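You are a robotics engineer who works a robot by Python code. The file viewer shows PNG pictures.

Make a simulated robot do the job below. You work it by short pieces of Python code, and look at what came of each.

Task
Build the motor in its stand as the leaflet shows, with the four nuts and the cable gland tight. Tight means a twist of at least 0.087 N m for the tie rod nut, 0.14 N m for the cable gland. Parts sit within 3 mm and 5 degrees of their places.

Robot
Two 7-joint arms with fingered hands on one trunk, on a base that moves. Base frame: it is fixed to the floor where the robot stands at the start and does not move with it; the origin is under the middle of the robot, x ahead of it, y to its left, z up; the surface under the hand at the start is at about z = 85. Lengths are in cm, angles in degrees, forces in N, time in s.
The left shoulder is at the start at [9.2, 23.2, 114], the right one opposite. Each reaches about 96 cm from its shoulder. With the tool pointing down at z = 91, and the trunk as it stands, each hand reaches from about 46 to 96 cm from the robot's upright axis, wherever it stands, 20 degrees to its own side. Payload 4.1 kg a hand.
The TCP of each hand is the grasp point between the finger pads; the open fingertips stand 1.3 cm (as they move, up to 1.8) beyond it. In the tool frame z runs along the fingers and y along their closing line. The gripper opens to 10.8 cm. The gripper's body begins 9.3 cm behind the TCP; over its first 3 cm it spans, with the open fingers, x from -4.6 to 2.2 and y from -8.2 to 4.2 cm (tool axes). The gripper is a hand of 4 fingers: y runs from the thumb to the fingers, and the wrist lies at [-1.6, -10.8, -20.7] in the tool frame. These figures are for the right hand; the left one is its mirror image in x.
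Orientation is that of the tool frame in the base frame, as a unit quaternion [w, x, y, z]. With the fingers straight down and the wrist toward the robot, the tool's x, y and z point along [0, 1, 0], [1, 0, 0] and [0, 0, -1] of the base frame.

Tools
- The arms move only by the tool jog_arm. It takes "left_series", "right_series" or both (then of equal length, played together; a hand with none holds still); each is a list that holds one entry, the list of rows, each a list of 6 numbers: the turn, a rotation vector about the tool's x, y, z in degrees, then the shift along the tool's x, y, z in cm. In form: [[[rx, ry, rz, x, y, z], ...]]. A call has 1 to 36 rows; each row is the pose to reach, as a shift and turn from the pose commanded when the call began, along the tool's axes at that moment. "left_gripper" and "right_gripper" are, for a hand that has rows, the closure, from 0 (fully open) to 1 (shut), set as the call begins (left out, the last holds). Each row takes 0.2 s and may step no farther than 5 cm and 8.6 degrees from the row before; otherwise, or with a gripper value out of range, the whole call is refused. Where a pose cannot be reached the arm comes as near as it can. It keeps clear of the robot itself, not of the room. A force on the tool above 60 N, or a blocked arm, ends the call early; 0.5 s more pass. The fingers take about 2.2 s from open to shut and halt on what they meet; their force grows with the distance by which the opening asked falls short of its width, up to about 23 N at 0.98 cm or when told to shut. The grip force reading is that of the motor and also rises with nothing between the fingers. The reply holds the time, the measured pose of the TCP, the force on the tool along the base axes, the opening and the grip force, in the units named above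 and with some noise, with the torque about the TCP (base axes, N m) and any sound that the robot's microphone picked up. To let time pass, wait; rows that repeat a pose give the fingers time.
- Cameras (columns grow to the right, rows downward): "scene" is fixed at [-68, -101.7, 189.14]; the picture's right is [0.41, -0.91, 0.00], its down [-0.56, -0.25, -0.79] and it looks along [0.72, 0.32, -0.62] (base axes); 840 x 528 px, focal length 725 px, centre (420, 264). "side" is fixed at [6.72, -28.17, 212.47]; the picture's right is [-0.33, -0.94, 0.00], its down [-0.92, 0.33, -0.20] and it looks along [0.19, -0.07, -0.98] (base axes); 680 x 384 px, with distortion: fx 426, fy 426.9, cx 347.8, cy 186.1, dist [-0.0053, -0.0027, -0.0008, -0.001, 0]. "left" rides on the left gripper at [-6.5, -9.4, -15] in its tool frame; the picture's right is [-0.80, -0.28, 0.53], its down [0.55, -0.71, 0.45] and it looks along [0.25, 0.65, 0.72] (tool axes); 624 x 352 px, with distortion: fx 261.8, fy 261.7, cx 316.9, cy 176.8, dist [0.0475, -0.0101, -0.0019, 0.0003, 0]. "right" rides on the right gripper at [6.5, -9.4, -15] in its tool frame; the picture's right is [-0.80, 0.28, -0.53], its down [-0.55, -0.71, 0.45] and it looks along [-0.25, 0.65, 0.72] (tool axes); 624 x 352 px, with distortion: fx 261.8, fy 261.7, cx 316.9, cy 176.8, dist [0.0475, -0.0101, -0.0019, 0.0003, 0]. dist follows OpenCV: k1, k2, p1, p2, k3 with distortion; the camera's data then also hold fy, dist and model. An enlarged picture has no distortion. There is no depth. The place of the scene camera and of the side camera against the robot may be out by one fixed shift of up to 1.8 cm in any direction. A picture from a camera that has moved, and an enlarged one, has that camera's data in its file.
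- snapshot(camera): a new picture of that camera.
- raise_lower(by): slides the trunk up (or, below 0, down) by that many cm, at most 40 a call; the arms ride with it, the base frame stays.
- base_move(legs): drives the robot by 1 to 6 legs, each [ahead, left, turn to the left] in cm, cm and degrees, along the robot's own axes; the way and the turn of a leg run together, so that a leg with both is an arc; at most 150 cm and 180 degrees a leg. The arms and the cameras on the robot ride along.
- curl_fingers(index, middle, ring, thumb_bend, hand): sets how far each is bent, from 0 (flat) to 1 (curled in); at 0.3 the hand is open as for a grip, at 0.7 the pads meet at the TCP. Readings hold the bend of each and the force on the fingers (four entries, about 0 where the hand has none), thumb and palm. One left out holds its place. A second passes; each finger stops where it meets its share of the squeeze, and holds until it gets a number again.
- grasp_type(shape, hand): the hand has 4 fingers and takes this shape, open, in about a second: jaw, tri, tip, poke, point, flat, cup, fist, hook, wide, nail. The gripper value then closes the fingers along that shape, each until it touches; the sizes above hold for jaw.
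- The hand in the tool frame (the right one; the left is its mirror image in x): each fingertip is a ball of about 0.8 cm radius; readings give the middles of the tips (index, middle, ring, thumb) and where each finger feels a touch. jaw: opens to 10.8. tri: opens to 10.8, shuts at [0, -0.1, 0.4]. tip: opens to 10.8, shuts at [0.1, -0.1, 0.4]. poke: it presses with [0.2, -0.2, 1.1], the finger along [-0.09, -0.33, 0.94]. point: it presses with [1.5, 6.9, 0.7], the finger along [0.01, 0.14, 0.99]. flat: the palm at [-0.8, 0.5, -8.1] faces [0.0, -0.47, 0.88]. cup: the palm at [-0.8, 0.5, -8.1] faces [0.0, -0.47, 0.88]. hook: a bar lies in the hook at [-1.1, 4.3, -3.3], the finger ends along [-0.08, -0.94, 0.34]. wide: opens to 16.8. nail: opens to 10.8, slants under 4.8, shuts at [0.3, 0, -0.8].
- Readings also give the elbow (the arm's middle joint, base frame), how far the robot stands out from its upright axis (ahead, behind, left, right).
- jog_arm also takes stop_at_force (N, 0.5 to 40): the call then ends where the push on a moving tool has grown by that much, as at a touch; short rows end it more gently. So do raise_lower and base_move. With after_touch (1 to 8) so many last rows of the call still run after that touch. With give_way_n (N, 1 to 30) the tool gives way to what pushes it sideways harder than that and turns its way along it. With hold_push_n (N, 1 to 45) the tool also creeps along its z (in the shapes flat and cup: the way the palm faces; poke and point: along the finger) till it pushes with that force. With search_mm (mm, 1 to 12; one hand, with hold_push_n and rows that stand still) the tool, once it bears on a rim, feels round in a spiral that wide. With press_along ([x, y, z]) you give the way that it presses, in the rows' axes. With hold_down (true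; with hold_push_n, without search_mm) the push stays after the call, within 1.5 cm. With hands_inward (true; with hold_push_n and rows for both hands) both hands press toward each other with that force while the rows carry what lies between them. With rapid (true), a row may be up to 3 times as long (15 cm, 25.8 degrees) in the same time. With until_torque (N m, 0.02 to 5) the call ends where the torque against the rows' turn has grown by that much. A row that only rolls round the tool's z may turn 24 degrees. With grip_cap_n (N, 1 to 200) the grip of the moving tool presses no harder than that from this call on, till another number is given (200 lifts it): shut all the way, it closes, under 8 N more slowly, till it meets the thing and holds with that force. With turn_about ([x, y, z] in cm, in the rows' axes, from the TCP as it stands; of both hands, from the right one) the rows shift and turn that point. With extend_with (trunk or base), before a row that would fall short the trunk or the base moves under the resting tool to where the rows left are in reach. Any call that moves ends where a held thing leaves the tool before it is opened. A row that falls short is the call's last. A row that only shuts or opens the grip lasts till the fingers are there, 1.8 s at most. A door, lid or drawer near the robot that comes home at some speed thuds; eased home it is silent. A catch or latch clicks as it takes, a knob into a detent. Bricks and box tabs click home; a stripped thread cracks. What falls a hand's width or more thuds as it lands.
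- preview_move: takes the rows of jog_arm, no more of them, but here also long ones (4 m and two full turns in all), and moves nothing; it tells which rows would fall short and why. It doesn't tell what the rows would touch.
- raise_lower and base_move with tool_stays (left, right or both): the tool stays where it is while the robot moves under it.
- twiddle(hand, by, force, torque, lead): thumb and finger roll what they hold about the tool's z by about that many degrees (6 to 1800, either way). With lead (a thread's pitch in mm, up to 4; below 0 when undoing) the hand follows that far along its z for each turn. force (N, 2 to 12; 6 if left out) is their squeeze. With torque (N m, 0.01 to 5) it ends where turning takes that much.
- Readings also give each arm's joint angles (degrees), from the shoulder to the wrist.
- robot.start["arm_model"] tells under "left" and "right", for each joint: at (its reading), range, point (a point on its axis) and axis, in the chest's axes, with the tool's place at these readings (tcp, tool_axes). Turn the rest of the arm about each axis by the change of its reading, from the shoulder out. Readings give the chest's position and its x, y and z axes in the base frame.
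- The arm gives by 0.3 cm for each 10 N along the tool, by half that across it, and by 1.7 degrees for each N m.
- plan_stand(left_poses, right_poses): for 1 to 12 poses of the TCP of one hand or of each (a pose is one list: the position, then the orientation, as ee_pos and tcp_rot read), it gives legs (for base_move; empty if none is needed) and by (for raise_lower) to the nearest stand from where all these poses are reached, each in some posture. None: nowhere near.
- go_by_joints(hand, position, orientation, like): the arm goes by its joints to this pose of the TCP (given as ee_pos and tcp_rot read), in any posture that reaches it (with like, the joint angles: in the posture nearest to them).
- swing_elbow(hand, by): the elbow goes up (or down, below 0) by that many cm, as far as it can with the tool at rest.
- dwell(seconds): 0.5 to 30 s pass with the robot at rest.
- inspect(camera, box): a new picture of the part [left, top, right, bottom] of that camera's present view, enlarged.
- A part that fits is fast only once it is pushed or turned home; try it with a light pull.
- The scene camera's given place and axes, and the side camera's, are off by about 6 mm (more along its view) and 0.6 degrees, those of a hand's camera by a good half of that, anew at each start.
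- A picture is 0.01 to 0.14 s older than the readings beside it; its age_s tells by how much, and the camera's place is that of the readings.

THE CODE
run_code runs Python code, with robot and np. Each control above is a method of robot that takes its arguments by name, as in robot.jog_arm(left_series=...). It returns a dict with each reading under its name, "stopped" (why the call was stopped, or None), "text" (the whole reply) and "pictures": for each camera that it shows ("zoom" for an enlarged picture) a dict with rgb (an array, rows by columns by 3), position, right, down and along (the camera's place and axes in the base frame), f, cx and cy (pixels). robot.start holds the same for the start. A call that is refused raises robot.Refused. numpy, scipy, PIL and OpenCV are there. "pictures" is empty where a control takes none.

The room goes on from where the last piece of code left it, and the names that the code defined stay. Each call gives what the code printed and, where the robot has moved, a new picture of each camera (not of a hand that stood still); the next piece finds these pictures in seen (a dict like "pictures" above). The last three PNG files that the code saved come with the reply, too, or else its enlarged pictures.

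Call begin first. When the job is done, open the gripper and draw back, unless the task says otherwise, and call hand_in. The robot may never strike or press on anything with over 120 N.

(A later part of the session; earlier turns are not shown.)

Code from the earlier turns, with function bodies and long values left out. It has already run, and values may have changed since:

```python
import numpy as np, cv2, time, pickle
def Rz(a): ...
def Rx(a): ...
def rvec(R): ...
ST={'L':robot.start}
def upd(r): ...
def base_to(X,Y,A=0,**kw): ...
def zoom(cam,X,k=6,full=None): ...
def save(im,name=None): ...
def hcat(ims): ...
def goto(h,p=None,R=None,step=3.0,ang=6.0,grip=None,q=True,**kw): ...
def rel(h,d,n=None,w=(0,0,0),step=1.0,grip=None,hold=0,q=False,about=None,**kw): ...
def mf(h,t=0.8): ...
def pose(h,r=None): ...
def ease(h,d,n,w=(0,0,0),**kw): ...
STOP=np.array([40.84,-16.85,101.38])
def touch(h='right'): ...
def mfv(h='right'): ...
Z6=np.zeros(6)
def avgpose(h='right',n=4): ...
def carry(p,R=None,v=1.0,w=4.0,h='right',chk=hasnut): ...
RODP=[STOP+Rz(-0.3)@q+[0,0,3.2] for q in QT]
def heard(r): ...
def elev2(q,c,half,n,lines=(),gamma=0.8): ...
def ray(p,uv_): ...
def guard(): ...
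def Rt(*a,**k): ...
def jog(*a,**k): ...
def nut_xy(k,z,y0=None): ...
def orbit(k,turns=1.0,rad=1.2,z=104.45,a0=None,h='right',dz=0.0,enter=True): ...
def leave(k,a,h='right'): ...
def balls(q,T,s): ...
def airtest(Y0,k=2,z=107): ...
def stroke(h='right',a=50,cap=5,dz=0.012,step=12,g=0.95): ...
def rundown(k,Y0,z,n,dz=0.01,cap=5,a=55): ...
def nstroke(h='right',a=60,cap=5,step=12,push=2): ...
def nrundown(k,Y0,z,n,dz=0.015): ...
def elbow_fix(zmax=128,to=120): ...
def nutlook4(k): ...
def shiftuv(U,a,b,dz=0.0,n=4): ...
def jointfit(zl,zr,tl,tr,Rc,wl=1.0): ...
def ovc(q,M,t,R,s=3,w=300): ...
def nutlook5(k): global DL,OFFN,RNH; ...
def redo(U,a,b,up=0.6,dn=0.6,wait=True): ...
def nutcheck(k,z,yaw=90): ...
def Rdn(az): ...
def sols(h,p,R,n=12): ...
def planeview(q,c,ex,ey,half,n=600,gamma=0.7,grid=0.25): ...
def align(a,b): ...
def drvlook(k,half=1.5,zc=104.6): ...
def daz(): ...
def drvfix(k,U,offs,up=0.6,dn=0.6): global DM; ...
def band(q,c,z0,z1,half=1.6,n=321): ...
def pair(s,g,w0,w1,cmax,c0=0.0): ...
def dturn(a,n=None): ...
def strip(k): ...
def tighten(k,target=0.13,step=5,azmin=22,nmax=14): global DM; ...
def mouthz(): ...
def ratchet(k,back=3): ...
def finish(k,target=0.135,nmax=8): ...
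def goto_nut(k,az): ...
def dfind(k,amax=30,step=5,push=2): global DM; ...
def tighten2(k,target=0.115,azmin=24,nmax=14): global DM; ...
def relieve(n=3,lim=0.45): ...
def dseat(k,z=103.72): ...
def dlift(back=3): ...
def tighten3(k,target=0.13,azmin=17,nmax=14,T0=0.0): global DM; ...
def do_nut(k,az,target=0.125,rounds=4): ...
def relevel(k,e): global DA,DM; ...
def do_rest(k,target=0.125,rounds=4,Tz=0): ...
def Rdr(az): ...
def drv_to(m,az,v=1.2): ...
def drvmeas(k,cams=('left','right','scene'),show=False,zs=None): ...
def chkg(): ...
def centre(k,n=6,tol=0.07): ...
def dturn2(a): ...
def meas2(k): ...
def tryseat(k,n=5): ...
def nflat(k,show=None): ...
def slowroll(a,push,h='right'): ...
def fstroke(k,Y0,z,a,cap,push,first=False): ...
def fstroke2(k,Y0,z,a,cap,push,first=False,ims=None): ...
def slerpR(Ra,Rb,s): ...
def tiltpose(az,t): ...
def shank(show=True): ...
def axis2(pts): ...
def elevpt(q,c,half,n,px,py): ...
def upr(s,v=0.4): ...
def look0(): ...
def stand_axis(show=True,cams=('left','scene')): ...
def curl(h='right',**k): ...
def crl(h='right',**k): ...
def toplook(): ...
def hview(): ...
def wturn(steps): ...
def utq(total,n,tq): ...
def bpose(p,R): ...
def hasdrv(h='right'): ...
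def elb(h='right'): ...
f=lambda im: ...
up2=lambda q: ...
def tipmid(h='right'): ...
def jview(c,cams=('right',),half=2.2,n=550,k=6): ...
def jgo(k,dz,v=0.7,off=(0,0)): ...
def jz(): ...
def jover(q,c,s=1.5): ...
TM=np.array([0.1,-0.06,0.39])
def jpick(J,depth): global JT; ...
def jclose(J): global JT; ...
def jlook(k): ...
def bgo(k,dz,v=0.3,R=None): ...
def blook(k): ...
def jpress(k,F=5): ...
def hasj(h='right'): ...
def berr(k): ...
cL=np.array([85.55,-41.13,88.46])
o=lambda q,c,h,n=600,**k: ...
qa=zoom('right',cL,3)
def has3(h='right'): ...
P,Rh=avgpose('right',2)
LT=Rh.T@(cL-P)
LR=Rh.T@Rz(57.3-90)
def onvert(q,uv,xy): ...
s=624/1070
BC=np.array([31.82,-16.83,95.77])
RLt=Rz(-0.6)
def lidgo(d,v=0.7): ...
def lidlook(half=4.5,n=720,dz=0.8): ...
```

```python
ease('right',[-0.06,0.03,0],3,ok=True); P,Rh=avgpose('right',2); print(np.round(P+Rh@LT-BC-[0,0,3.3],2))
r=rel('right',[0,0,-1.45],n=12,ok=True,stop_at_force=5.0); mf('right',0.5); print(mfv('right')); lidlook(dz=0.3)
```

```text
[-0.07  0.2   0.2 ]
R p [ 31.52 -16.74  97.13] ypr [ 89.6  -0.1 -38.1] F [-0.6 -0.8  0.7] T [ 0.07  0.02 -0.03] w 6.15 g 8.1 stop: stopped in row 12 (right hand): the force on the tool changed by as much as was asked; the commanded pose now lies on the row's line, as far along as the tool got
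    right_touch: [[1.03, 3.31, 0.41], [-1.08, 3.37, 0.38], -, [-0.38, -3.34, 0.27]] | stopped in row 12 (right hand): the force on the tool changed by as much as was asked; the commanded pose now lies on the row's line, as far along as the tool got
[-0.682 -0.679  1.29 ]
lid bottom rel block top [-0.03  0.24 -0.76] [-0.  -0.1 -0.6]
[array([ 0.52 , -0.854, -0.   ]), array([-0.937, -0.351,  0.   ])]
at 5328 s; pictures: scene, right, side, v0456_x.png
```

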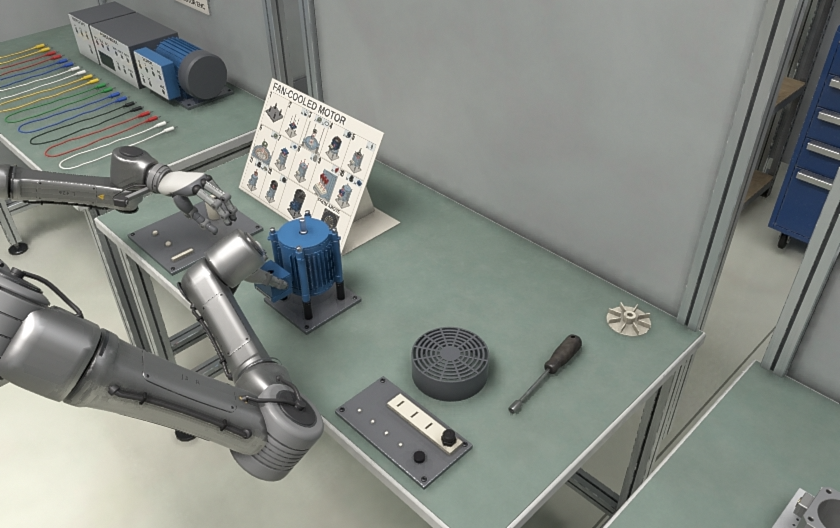

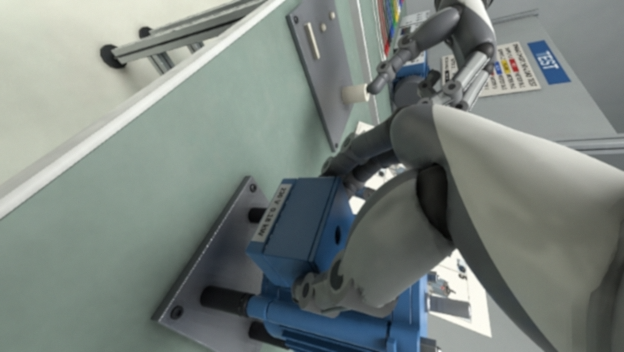

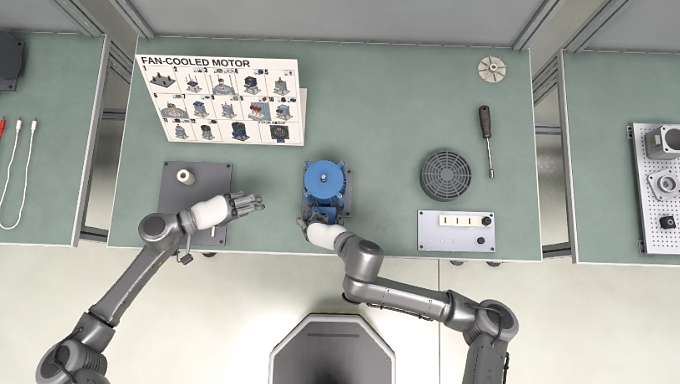

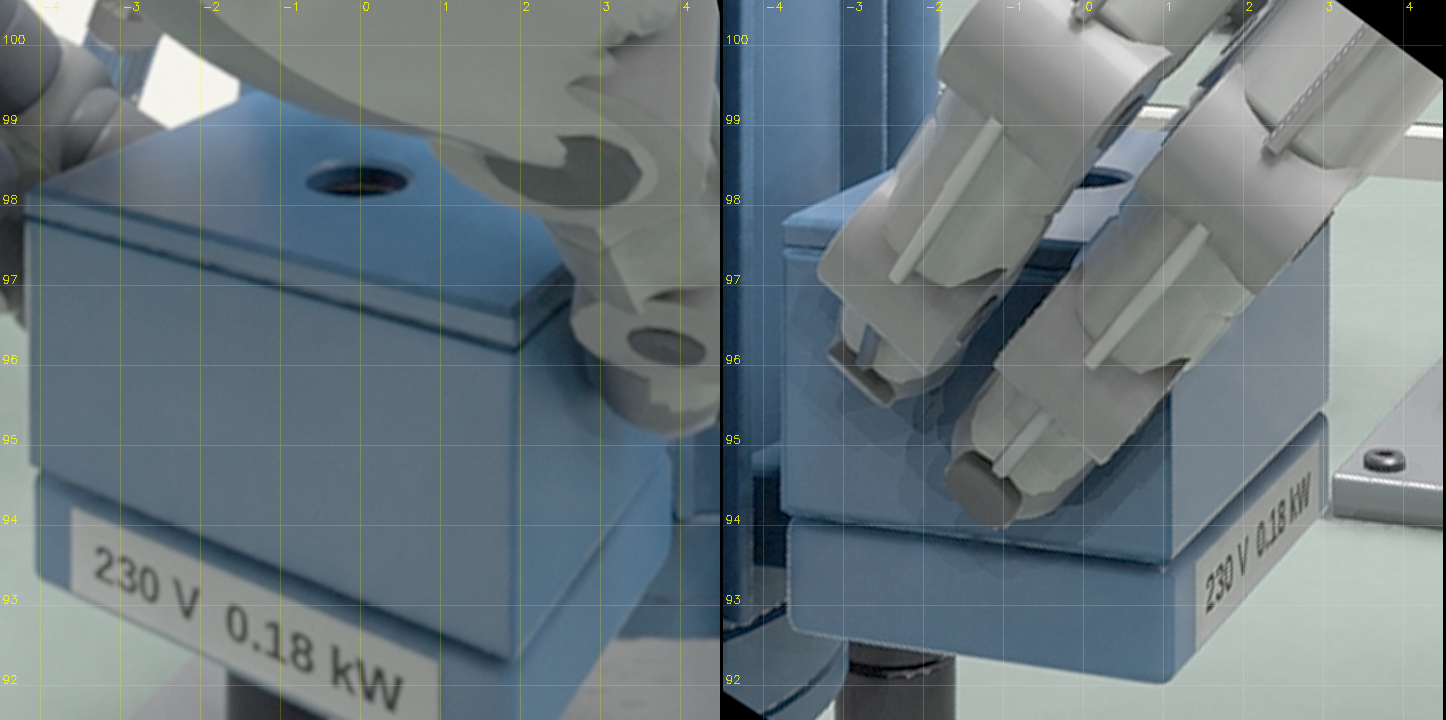

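```python
for i in range(3):
    r=ease('right',[0,-0.02,-0.12],3,ok=True); h1=heard(r); r2=robot.dwell(seconds=0.5); upd(r2); print(np.round(mfv('right'),1),h1,heard(r2),touch('right'))
    if h1 or heard(r2) or mfv('right')[2]>6: break
```

```text
[1.2 0.3 2.5] [] [] [[0.97, 3.29, 0.53], [-0.99, 3.36, 0.47], None, [-0.4, -3.3, 0.31]]
[1.  0.2 4.6] [] [] [[1.0, 3.32, 0.49], [-0.89, 3.31, 0.39], None, [-0.4, -3.3, 0.33]]
[-0.4  0.7  6.1] [] [] [[0.88, 3.35, 0.36], [-0.94, 3.31, 0.3], None, [-0.39, -3.27, 0.31]]
at 5333 s; pictures: scene, side
```

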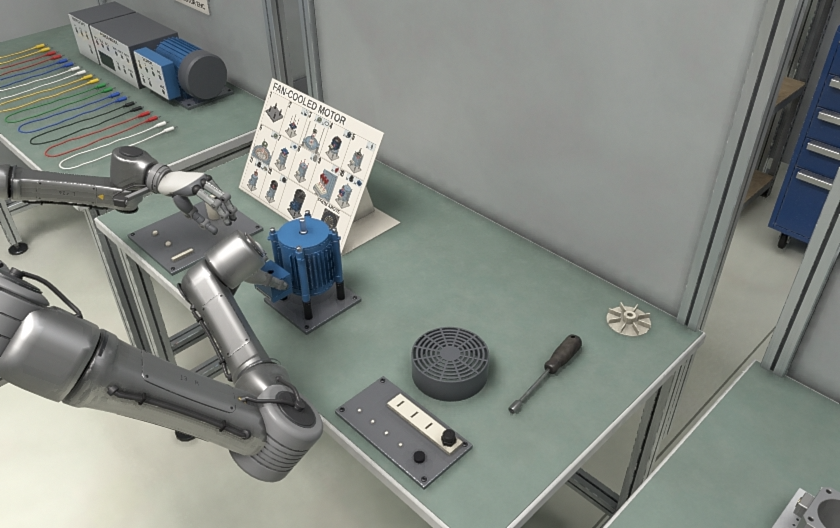

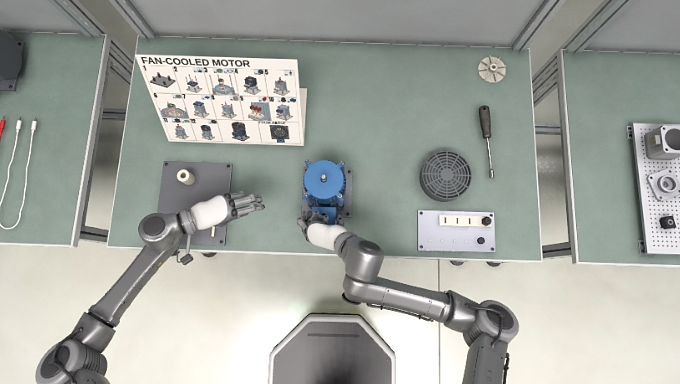

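```python
z0=pose('right')[0][2]; ims=[]
c=BC+[-2.4,0,-0.9]
for i in range(5):
    r=ease('right',[0,0,0.15],3,ok=True); h1=heard(r); r2=robot.dwell(seconds=0.5); upd(r2); print('%.2f'%(pose('right')[0][2]-z0),np.round(mfv('right'),1),h1,heard(r2))
    ims.append(elev2(zoom('left',c,6),c,1.8,360,gamma=0.6)[0])
    if mfv('right')[2]<-2.2: break
save(hcat(ims))
```

```text
0.05 [0.  1.3 3.4] [] []
0.09 [-0.4 -0.7  0.6] [] []
0.12 [-0.1  0.7 -1.2] [] []
0.23 [-0.2  0.9 -1. ] [] []
0.37 [ 0.   0.9 -1.4] [] []
at 5341 s; pictures: scene, right, side, v0457_x.png
```

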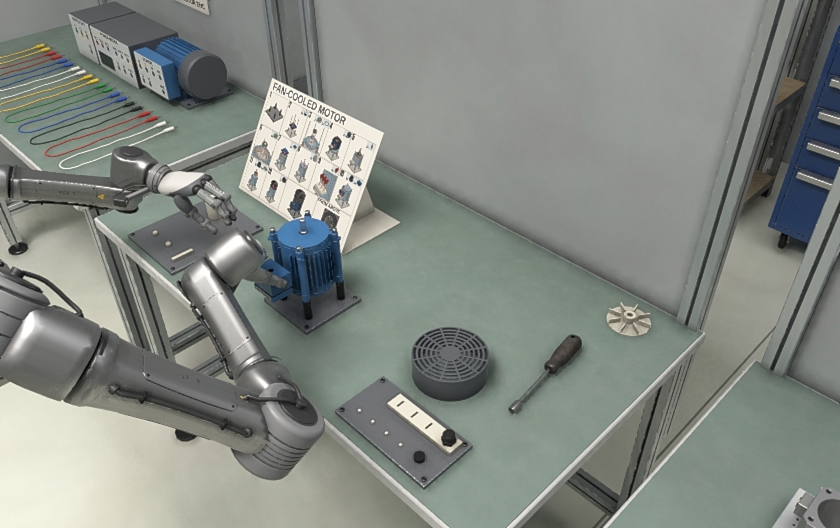

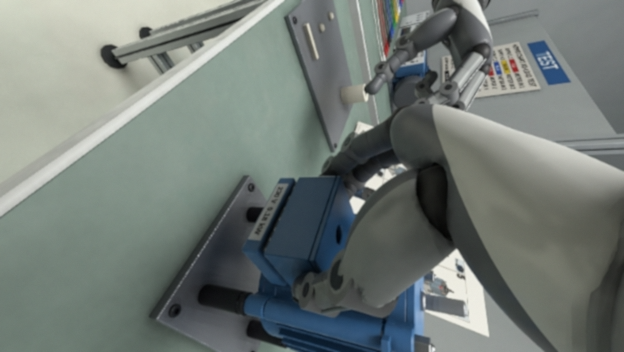

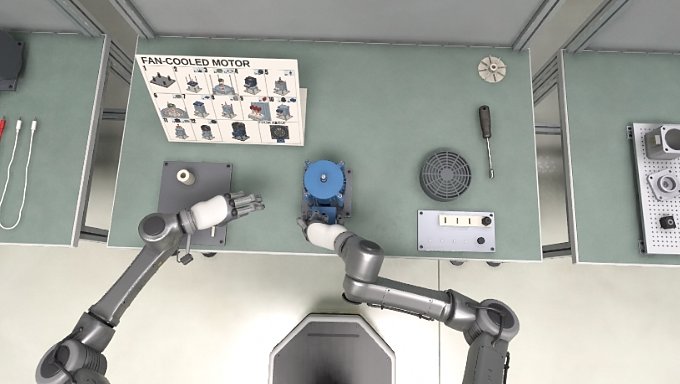

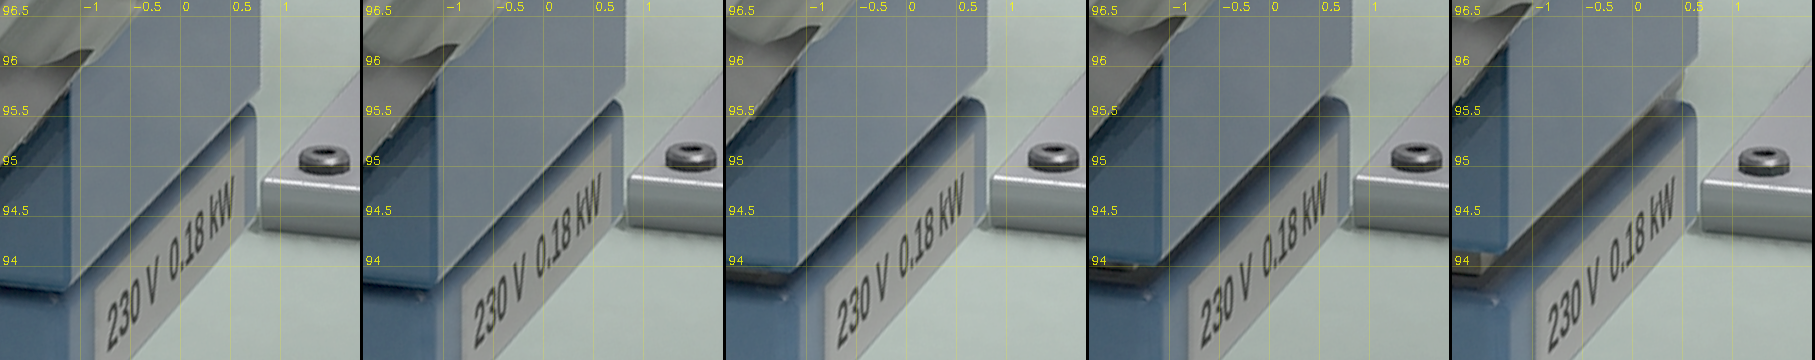

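```python
r=rel('right',[0,0,-0.7],n=6,ok=True,stop_at_force=3.5,q=True); mf('right',0.5); print(mfv('right'))
jog('right',[Z6]*4,grip=0.24,ok=True); rel('right',[-1,0,4.5],n=4,ok=True,q=True)
r=jog('right',[Z6]*7,grip=0.72,ok=True,grip_cap_n=200); print(r['right_fingertips'])
LTOP=BC+[0,0,2.4]
Rp=Rt(90,0,-30); tp=np.mean([r['right_fingertips'][0],r['right_fingertips'][3]],0); print(tp)
carry(LTOP+[-0.3,0,1.8]-Rp@tp,Rp,v=0.8,chk=None)
c=BC+[-2.4,0,-0.9]; ims=[elev2(zoom('left',c,6),c,1.8,360,gamma=0.6)[0]]
r=rel('right',[0,0,-1.8],n=10,ok=True,stop_at_force=6,q=True); mf('right',0.5); print(np.round(mfv('right'),1),heard(r),touch('right'))
for i in range(5):
    if mfv('right')[2]>11: break
    r=ease('right',[0,0,-0.13],3,ok=True); h1=heard(r); r2=robot.dwell(seconds=0.5); upd(r2); print(np.round(mfv('right'),1),h1,heard(r2))
    if h1 or heard(r2): break
ims.append(elev2(zoom('left',c,6),c,1.8,360,gamma=0.6)[0]); save(hcat(ims+jview(LTOP,('left',),half=4,n=360,k=4)))
rel('right',[0,0,2.5],n=4,ok=True,q=True)
```

```text
R p [ 31.54 -16.85  97.06] ypr [ 89.6  -0.  -38.3] F [-0.5  0.8  0.7] T [ 0.02 -0.02  0.01] w 6.13 g 8.1 stop: stopped in row 6 (right hand): the force on the tool changed by as much as was asked; the commanded pose now lies on the row's line, as far along as the tool got
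    right_touch: [[1.03, 3.27, 0.4], [-1.04, 3.31, 0.37], -, [-0.35, -3.25, 0.29]] | stopped in row 6 (right hand): the force on the tool changed by as much as was asked; the commanded pose now lies on the row's line, as far along as the tool got
[-0.528  0.258  0.67 ]
[[0.92, 2.23, 0.4], [-0.89, 2.23, 0.48], [-2.7, -0.81, -5.93], [-0.07, -2.26, 0.34]]
[ 0.425 -0.015  0.37 ]
carry [ 31.72 -16.8  100.46]  [] [[0.96, 3.3, 0.43], [-1.05, 3.29, 0.35], None, [-0.4, -3.25, 0.34]] 0.0 0.0
R p [ 31.53 -16.81 100.17] ypr [ 90.1   0.2 -29.9] F [-0.7  0.4  3.1] T [ 0.06 -0.01  0.02] w 2.99 g 0.0 stop: stopped in row 5 (right hand): the force on the tool changed by as much as was asked; the commanded pose now lies on the row's line, as far along as the tool got
    right_touch: [[1.34, 2.35, 1.31], -, -, -] | stopped in row 5 (right hand): the force on the tool changed by as much as was asked; the commanded pose now lies on the row's line, as far along as the tool got
[-0.6  0.1  3.1] [] [[1.4, 2.26, 1.28], None, None, None]
[0.7 0.8 4.6] [] []
[ 1.  -0.2  6.9] [] []
[ 1.2 -0.5  8. ] [] []
[ 1.7 -0.1 10.8] [] []
[ 1.2 -1.  14.6] [] []
at 5361 s; pictures: scene, right, side, v0458_x.png
```

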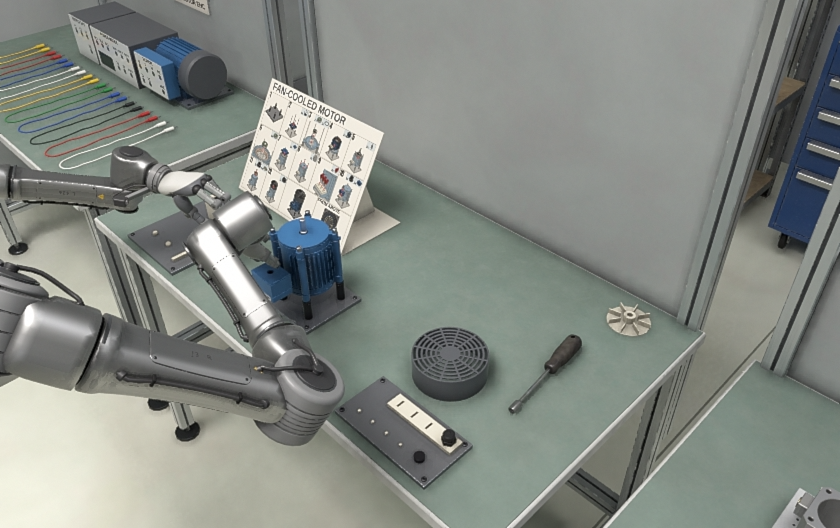

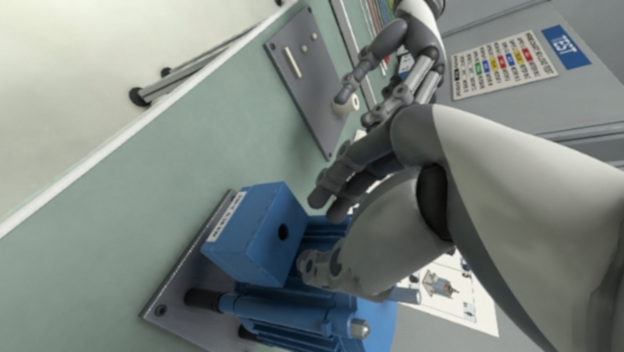

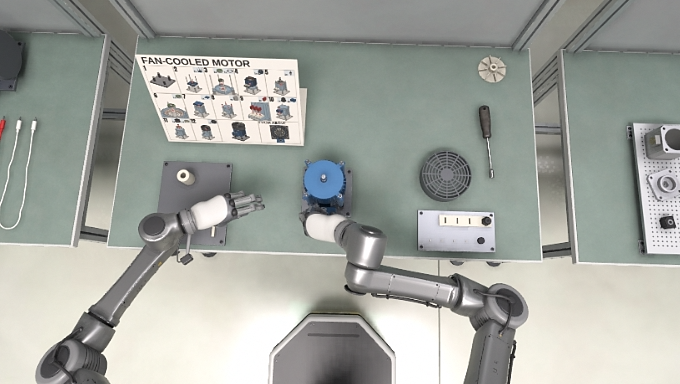

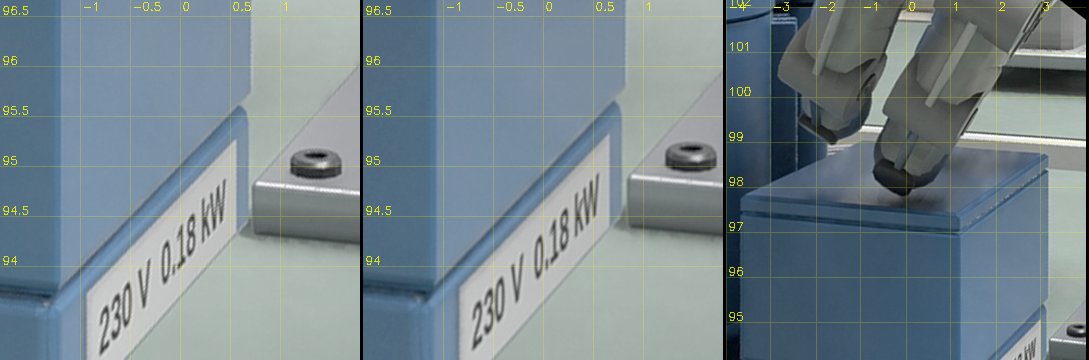

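```python
RJ=Rt(90,0,-40)
rel('right',[-2,0,3],n=3,ok=True,q=True); goto('right',[28,-34,106],RJ)
upd(robot.grasp_type(shape='tip',hand='right')); jog('right',[Z6]*4,grip=0.6,ok=True)
cG=np.array([33,-64.4,88.3])
goto('right',[33,-61,93],RJ); mf('right',0.5); qa=zoom('right',cG,4); ea,ua=elev2(qa,cG,2.5,600,gamma=0.45)
goto('right',[40,-54,98],RJ); mf('right',0.5); qb=zoom('right',cG,4); eb,ub=elev2(qb,cG,2.5,600,gamma=0.45)
qs=zoom('side',cG,6); print(qa['position'],qb['position'],ua,ub)
save(hcat([ea,eb,o(qs,cG,2.5,600,gamma=0.45)]))
```

```text
[ 18.331 -70.305 100.   ] [ 25.043 -63.338 104.903] [ 0.373 -0.928 -0.   ] [-0.132 -0.991  0.   ]
at 5373 s; pictures: scene, right, side, v0459_x.png
```

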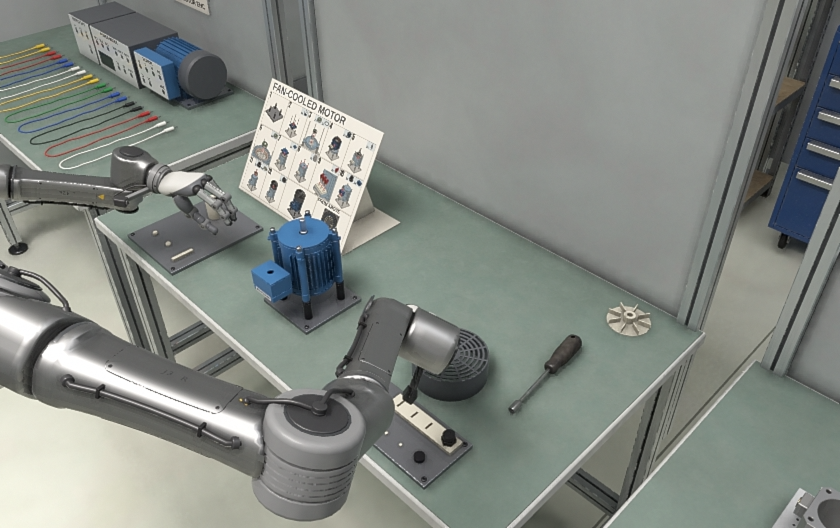

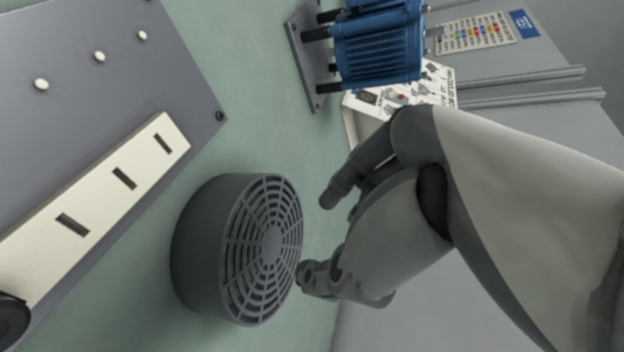

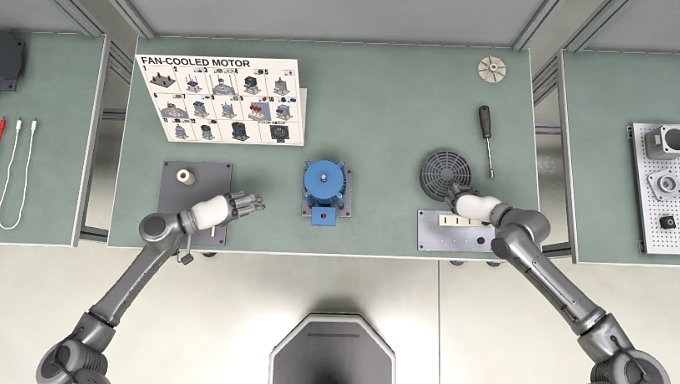

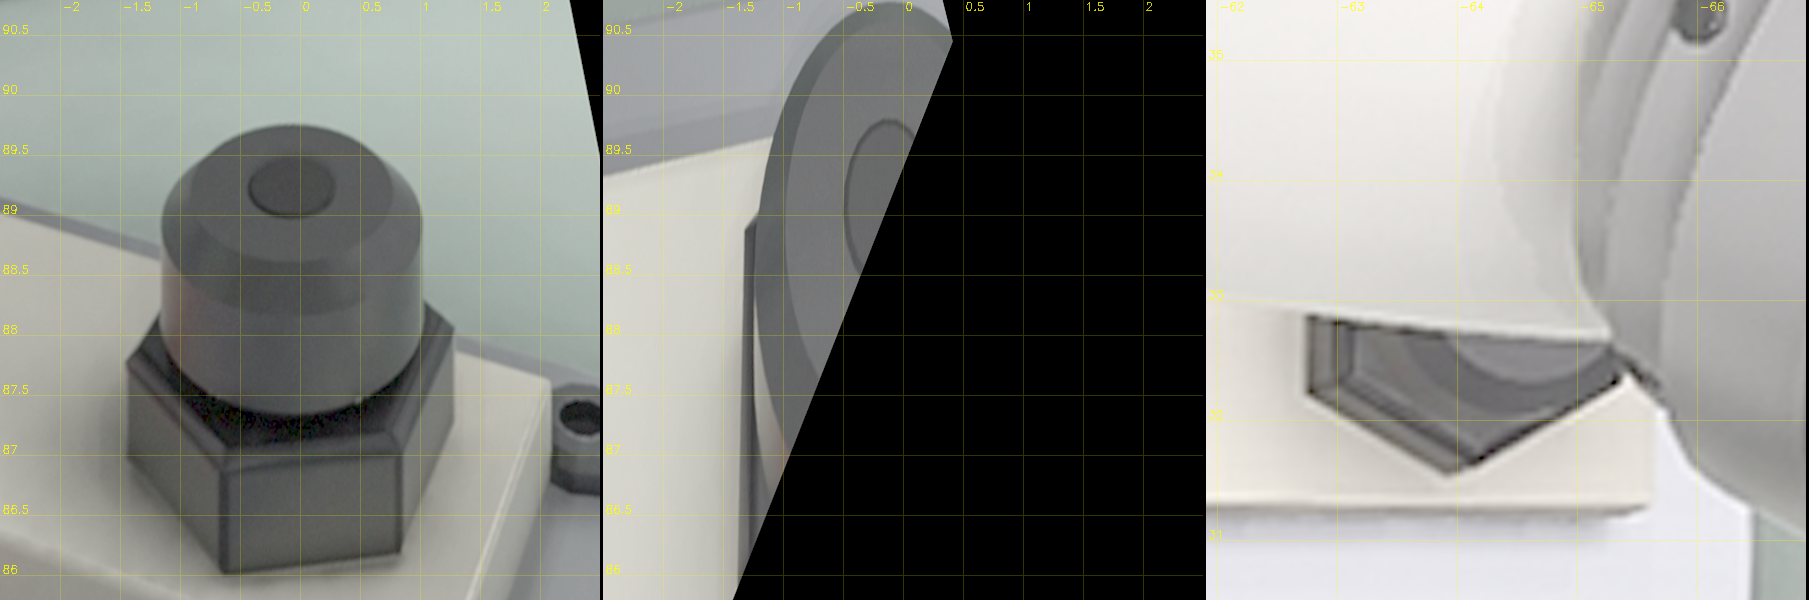

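```python
HS=np.array([(0.1,1.95,0.4,0.95),(0.4,3.4,-0.7,1.0),(0.8,4.5,-3.1,1.1),(1.2,3.3,-7.8,1.3),(-0.8,3.3,-7.8,1.3),(-0.9,2.8,-2.4,1.15),(-0.9,0.2,-3.0,1.05),(-2.7,2.6,-2.8,1.15),(-2.7,0,-3.7,1.05),(-2.8,3.2,-8,1.3),(-2.7,3.0,-5.4,1.1),
 (0.05,-2.05,0.3,0.95),(0.1,-2.8,-1.4,1.0),(0.3,-3.5,-4.8,1.3),(0.5,-3.8,-9.5,2.0),(-3.5,1,-9.5,1.6),(-3.5,-3,-12,1.6)])
def motor_clear(P,R,S=HS):
    X=P+S[:,:3]@R.T; out=[]
    def cyl(c,r,zt): 
        dr=np.linalg.norm(X[:,:2]-c,axis=1)-r; dz=X[:,2]-zt
        return np.where((dr>0)&(dz>0),np.hypot(dr,dz),np.maximum(dr,dz))-S[:,3]
    ax=STOP[:2]; out=[cyl(ax,5.6,103.5),cyl(ax,6.2,101.3),cyl(ax,0.6,106.5)]
    for k in range(4):
        d=(RODP[k][:2]-ax)/np.linalg.norm(RODP[k][:2]-ax); out+=[cyl(RODP[k][:2],0.9,104.6),cyl(ax+7.3*d,0.55,102.1)]
    return np.min(out)
GH=np.array([31.82,-16.83,98.17])
for lean in (25,35,45,55):
    print(lean,[(y,round(motor_clear(GH+[0,0,0.9]-Rt(y,0,-lean)@TM,Rt(y,0,-lean)),1)) for y in range(-15,181,15)])
for y in (150,135,120,90,60,45,30,15):
    R=Rt(y,0,-45); s=sols('right',GH+[0,0,1.2],R); print(y,[(np.round(x[0]).astype(int).tolist(),round(x[2])) for x in s[:2]])
```

```text
!! restored HS
25 [(-15, np.float64(-2.5)), (0, np.float64(-1.8)), (15, np.float64(-1.1)), (30, np.float64(-0.6)), (45, np.float64(-0.4)), (60, np.float64(0.1)), (75, np.float64(0.8)), (90, np.float64(1.5)), (105, np.float64(1.6)), (120, np.float64(1.0)), (135, np.float64(0.6)), (150, np.float64(0.1)), (165, np.float64(-0.5)), (180, np.float64(-0.9))]
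35 [(-15, np.float64(-2.5)), (0, np.float64(-1.6)), (15, np.float64(-1.0)), (30, np.float64(-0.3)), (45, np.float64(0.2)), (60, np.float64(0.8)), (75, np.float64(1.5)), (90, np.float64(2.1)), (105, np.float64(1.6)), (120, np.float64(1.1)), (135, np.float64(0.6)), (150, np.float64(0.2)), (165, np.float64(-0.4)), (180, np.float64(-0.8))]
45 [(-15, np.float64(-2.5)), (0, np.float64(-1.6)), (15, np.float64(-1.0)), (30, np.float64(-0.2)), (45, np.float64(0.6)), (60, np.float64(1.0)), (75, np.float64(1.6)), (90, np.float64(2.1)), (105, np.float64(1.6)), (120, np.float64(1.1)), (135, np.float64(0.6)), (150, np.float64(0.2)), (165, np.float64(-0.2)), (180, np.float64(-0.9))]
55 [(-15, np.float64(-2.4)), (0, np.float64(-1.8)), (15, np.float64(-0.9)), (30, np.float64(-0.1)), (45, np.float64(0.6)), (60, np.float64(1.0)), (75, np.float64(1.6)), (90, np.float64(2.1)), (105, np.float64(1.6)), (120, np.float64(1.1)), (135, np.float64(0.6)), (150, np.float64(0.2)), (165, np.float64(-0.2)), (180, np.float64(-1.0))]
150 [([60, 41, -78, 78, -44, 51, 32], 64), ([50, 35, -58, 75, -63, 63, 41], 52)]
135 [([51, 41, -65, 86, -65, 43, 55], 58), ([70, 47, -99, 93, -22, 23, 27], 48)]
120 [([59, 46, -79, 94, -72, 21, 78], 50), ([72, 48, -103, 105, -5, -1, 18], 39)]
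90 [([59, 42, -90, 116, 1, -43, 18], 28), ([30, 27, -55, 118, 16, -58, -28], 26)]
60 [([32, 17, -61, 112, -11, -79, 1], 32), ([51, 28, -82, 114, -3, -79, 27], 30)]
45 [([31, 8, -59, 105, -20, -89, 6], 26), ([44, 17, -73, 107, -9, -93, 25], 22)]
30 [([30, -2, -54, 95, -30, -96, 10], 19), ([76, 19, -101, 107, 22, -101, 69], 14)]
15 [([102, 5, -113, 82, -120, 85, -102], 28), ([98, 9, -119, 102, 53, -92, 96], 23)]
at 5373 s; pictures: none, as the robot has not moved
```

```python
cG=np.array([33.08,-64.29,87.0]); RJ=Rx(1)@Rt(90,0,-40)
jog('right',[Z6]*2,grip=0.66,ok=True); print(ST['L']['right_gripper_width'])
goto('right',cG+[-0.5,0,6],RJ); carry(cG+[0,0,3]-RJ@TM,RJ,v=0.8,chk=None)
r=rel('right',cG+[0,0,0.7]-RJ@TM-pose('right')[0],n=10,ok=True,stop_at_force=3.0); mf('right',0.5); P,Rh=avgpose('right',2); print(P+Rh@TM-cG,mfv('right'),ST['L']['right_finger forces'])
q=zoom('right',cG+[0,0,1],4); save(elev2(q,cG+[0,0,1],3,720,gamma=0.45)[0])
```

```text
3.65
carry [ 32.91 -64.23  90.23]  [] [[1.36, 2.23, 1.27], None, None, None] 0.0 0.0
R p [ 33.17 -64.15  88.28] ypr [ 89.8   1.1 -40. ] F [-0.3 -0.6 -0.1] T [ 0.03 -0.01  0.02] w 3.72 g 0.1 stop: None
[0.311 0.111 0.906] [ 0.197 -0.235 -0.54 ] [0.1, 0.1, 0.1, 0.0, 0.1, 0.0]
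at 5381 s; pictures: scene, right, side, v0460_x.png
```

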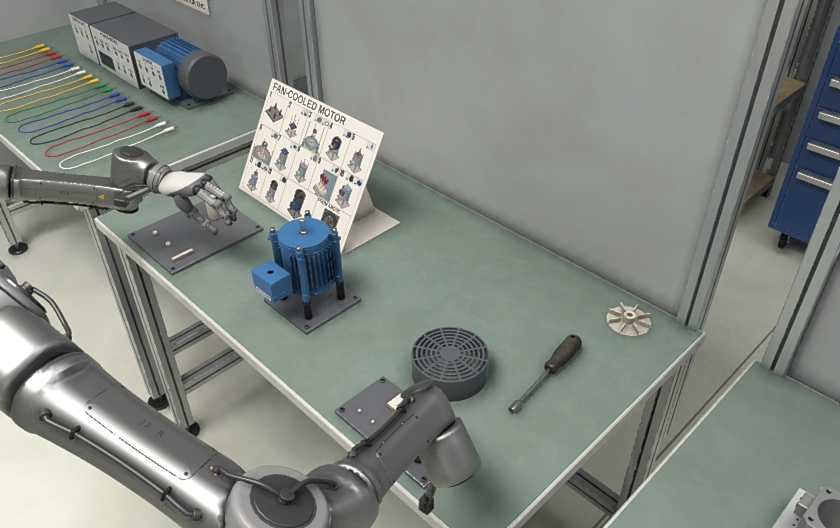

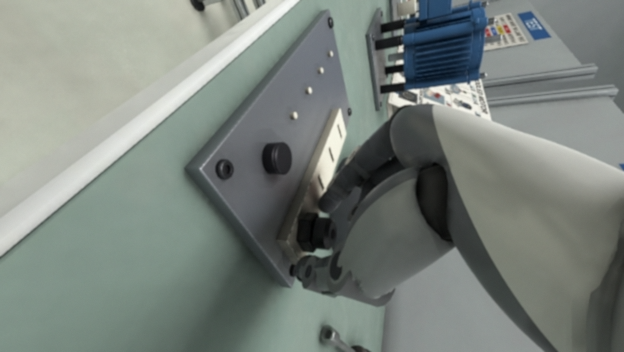

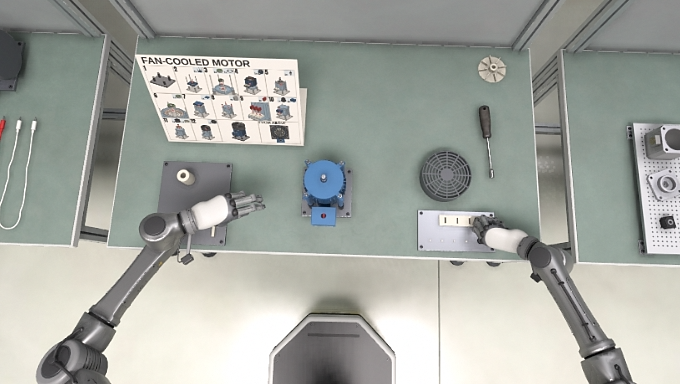

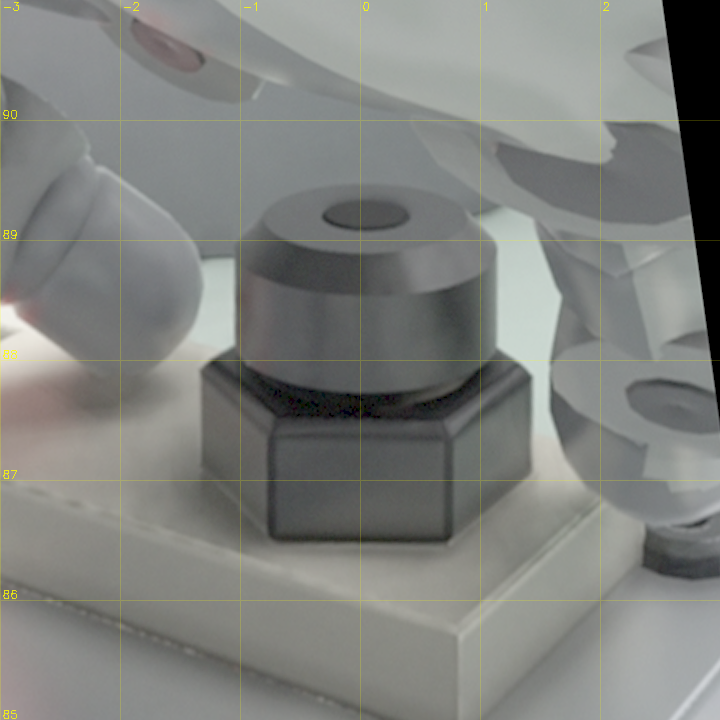

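```python
ease('right',[-0.22,-0.08,0],3,ok=True)
r=rel('right',[0,0,-0.3],n=4,ok=True,stop_at_force=2.5); mf('right',0.5); P,Rh=avgpose('right',2); print(P+Rh@TM-cG,mfv('right'),ST['L']['right_finger forces'])
r=jog('right',[Z6]*7,grip=1.0,ok=True,grip_cap_n=6); print(r['right_gripper_width'],r['right_finger forces'],touch('right'),r['right_fingertips'],np.round(mfv('right'),1))
q=zoom('right',cG+[0,0,1],4); save(elev2(q,cG+[0,0,1],3,720,gamma=0.45)[0]); print(np.round(ST['L']['right_joint angles']))
```

```text
R p [ 32.9  -64.19  88.16] ypr [ 90.    1.2 -40.1] F [ 0.4 -1.2  1.5] T [ 0.03 -0.03  0.02] w 3.72 g 0.1 stop: stopped in row 4 (right hand): the force on the tool changed by as much as was asked; the commanded pose now lies on the row's line, as far along as the tool got
    right_touch: [[0.31, 2.8, 1.26], -, -, -] | stopped in row 4 (right hand): the force on the tool changed by as much as was asked; the commanded pose now lies on the row's line, as far along as the tool got
[-0.002  0.034  0.796] [-0.1   -0.242  1.84 ] [1.7, 0.0, 0.1, 0.1, 0.0, 0.1]
2.0 [9.5, 0.0, 0.1, 0.1, 5.7, 0.0] [[0.22, 1.41, 0.82], None, None, [0.06, -1.24, 0.36]] [[-0.05, 1.58, 0.48], [-0.94, -0.3, -6.21], [-2.75, -0.55, -7.0], [-0.07, -1.99, 0.33]] [0.8 0.5 2.4]
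[  20.   72.  -41.   90.  125.  -32. -121.]
at 5388 s; pictures: scene, right, side, v0461_x.png
```

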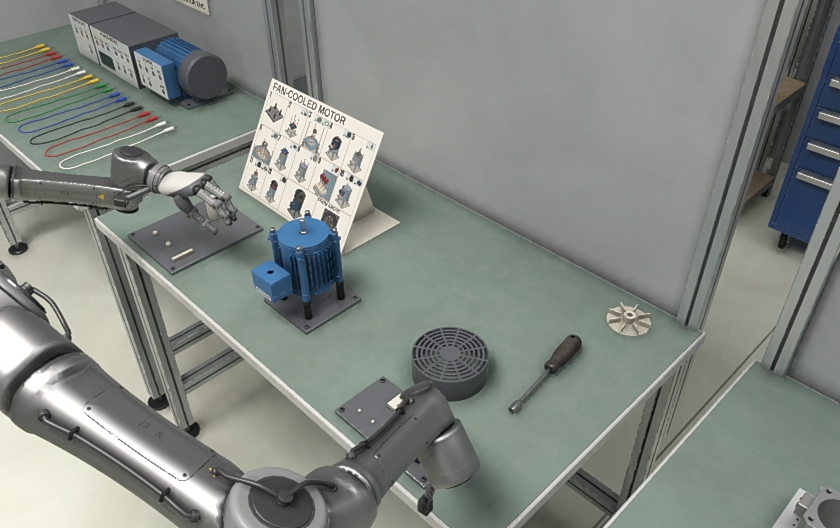

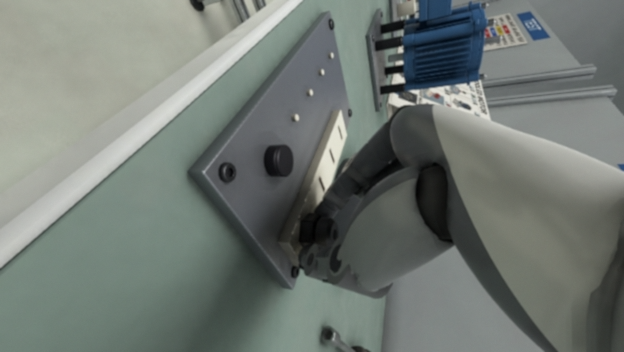

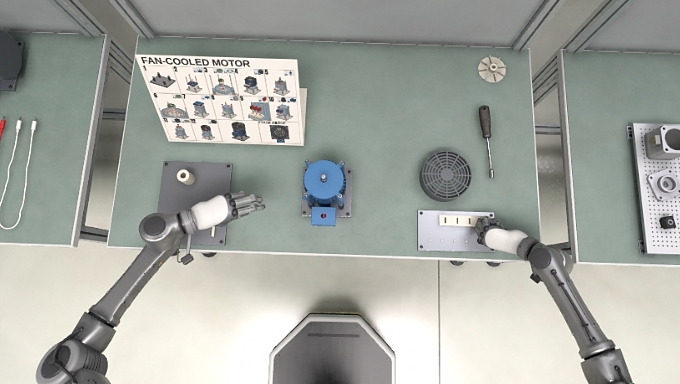

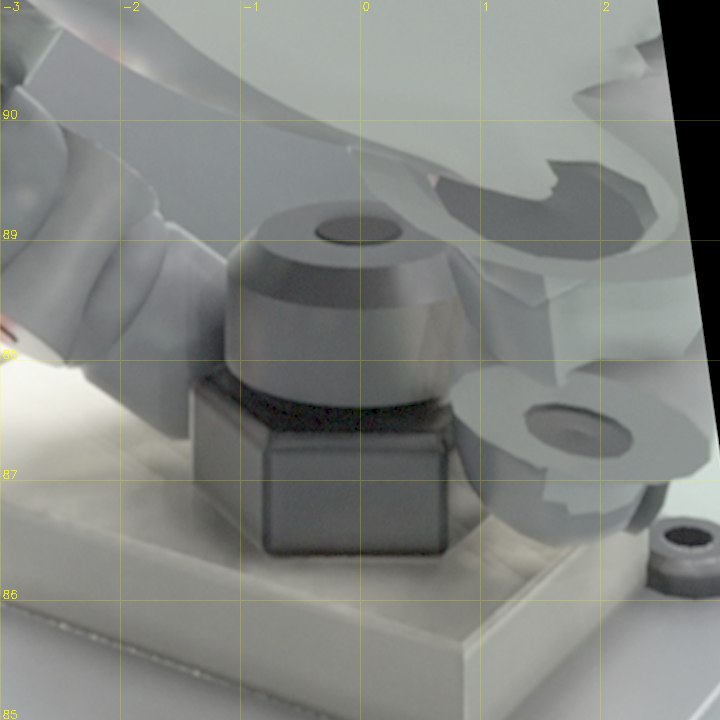

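```python
def hasg(h='right'):
    f=ST['L'][h+'_finger forces']; return f[0]>2 and f[4]>2 and ST['L'][h+'_gripper_width']>1.2
P,Rh=avgpose('right',2); GB=Rh.T@(np.array([33.08,-64.29,86.98])-P); GA=Rh.T@np.array([0,0,1.]); print(GB)
ease('right',[0,0,0.5],4,ok=True); mf('right',0.5); print(mfv('right'),touch('right'),ST['L']['right_finger forces'])
ease('right',[0,0,1.3],5,ok=True); ease('right',[0,0,3],4,ok=True); mf('right',0.5); print(mfv('right'),touch('right'),ST['L']['right_finger forces'])
P,Rh=pose('right'); c=P+Rh@GB+[0,0,0.5]; save(elev2(zoom('right',c,4),c,2.5,750,gamma=0.45)[0]); print(c)
```

```text
[ 0.6   -0.197  0.837]
[ 0.091  0.099 -0.29 ] [[0.04, 1.18, 0.53], None, None, [0.03, -1.4, 0.45]] [3.3, 0.0, 0.0, 0.0, 3.3, 0.0]
[ 0.142 -0.063  0.01 ] [[0.11, 1.06, 0.49], None, None, [-0.01, -1.29, 0.41]] [3.0, 0.1, 0.1, 0.0, 3.1, 0.0]
[ 32.974 -64.275  92.25 ]
at 5393 s; pictures: scene, right, side, v0462_x.png
```

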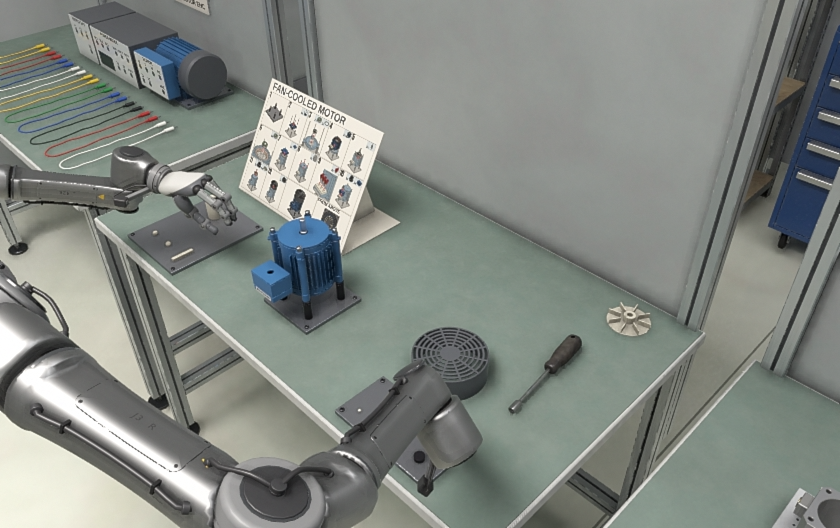

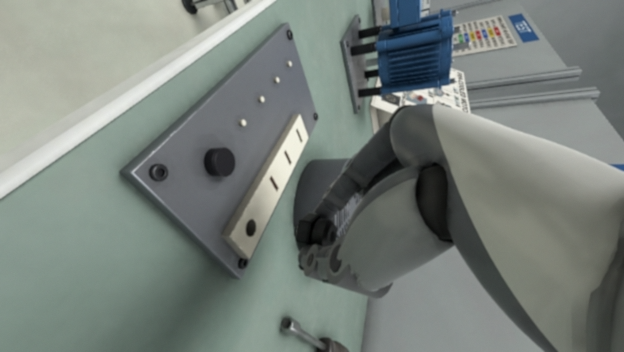

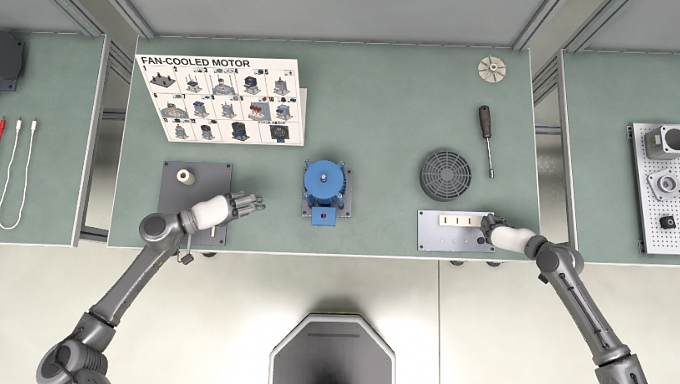

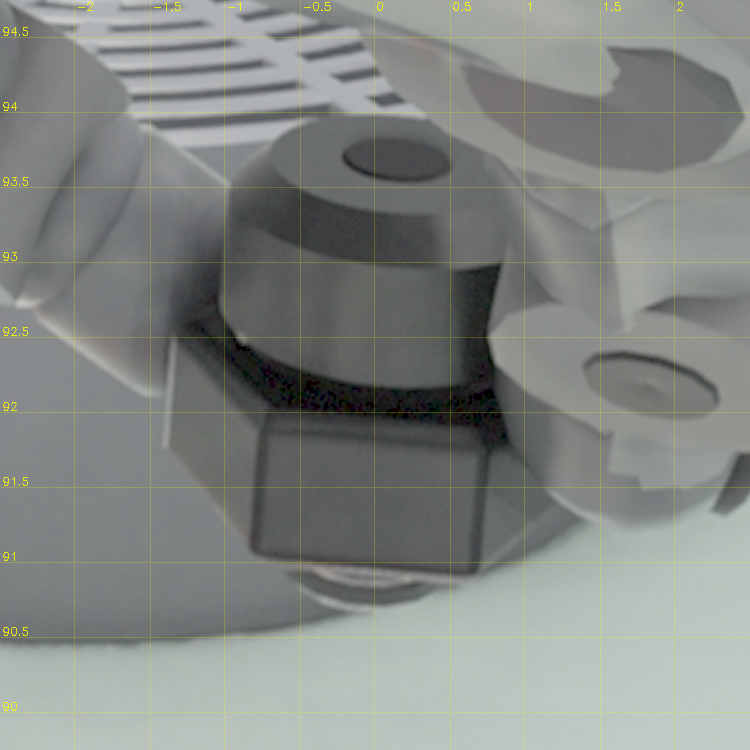

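```python
r=jog('right',[Z6]*3,grip=0.99,ok=True,grip_cap_n=6); print(r['right_finger forces'])
carry([31,-52,99],RJ,v=1.5,chk=hasg); print(np.round(ST['L']['right_joint angles']))
carry([29,-36,105],RJ,v=1.5,chk=hasg); print(np.round(ST['L']['right_joint angles']))
carry([29.5,-19,104],RJ,v=1.5,chk=hasg); print(np.round(ST['L']['right_joint angles']),elb())
def Rgl(yaw=90,lean=40):
    R=Rt(yaw,0,-lean); return align(R@GA,np.array([0,0,1.]))@R
def ggo(dz,R=None,v=0.5,off=(0,0)): R=Rgl() if R is None else R; carry(GH+[off[0],off[1],dz]-R@GB,R,v=v,chk=hasg)
def glook(dz=1.0,half=2.2,n=660):
    P,Rh=avgpose('right',2); print('base rel hole',np.round(P+Rh@GB-GH,2),'axis',np.round(np.degrees((Rh@GA)[:2]),1))
    c=GH+[0,0,dz]; o_=[elev2(zoom(cam,c,k),c,half,n,gamma=0.45) for cam,k in (('right',4),('left',6))]; save(hcat([x[0] for x in o_])); U=np.array([x[1][:2] for x in o_]); print(np.round(U,3).tolist()); return U
ggo(1.7); mf('right',0.5); UG=glook(1.8)
```

```text
[3.0, 0.0, 0.0, 0.0, 3.0, 0.0]
carry [ 31.63 -56.31  97.01] stopped in row 11 (right hand): the held thing left the tool; the commanded pose is now the measured one [] [[0.13, 0.99, 0.49], None, None, [0.01, -1.35, 0.42]] 0.1 0.0
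Traceback (most recent call last):
  File "code539", line 2, in <module>
    carry([31,-52,99],RJ,v=1.5,chk=hasg); print(np.round(ST['L']['right_joint angles']))
    ~~~~~^^^^^^^^^^^^^^^^^^^^^^^^^^^^^^^
  File "code286", line 11, in carry
    if snd or (chk and not chk(h)): raise RuntimeError('grip lost?')
                                    ^^^^^^^^^^^^^^^^^^^^^^^^^^^^^^^^
RuntimeError: grip lost?
at 5397 s; pictures: scene, right, side
```

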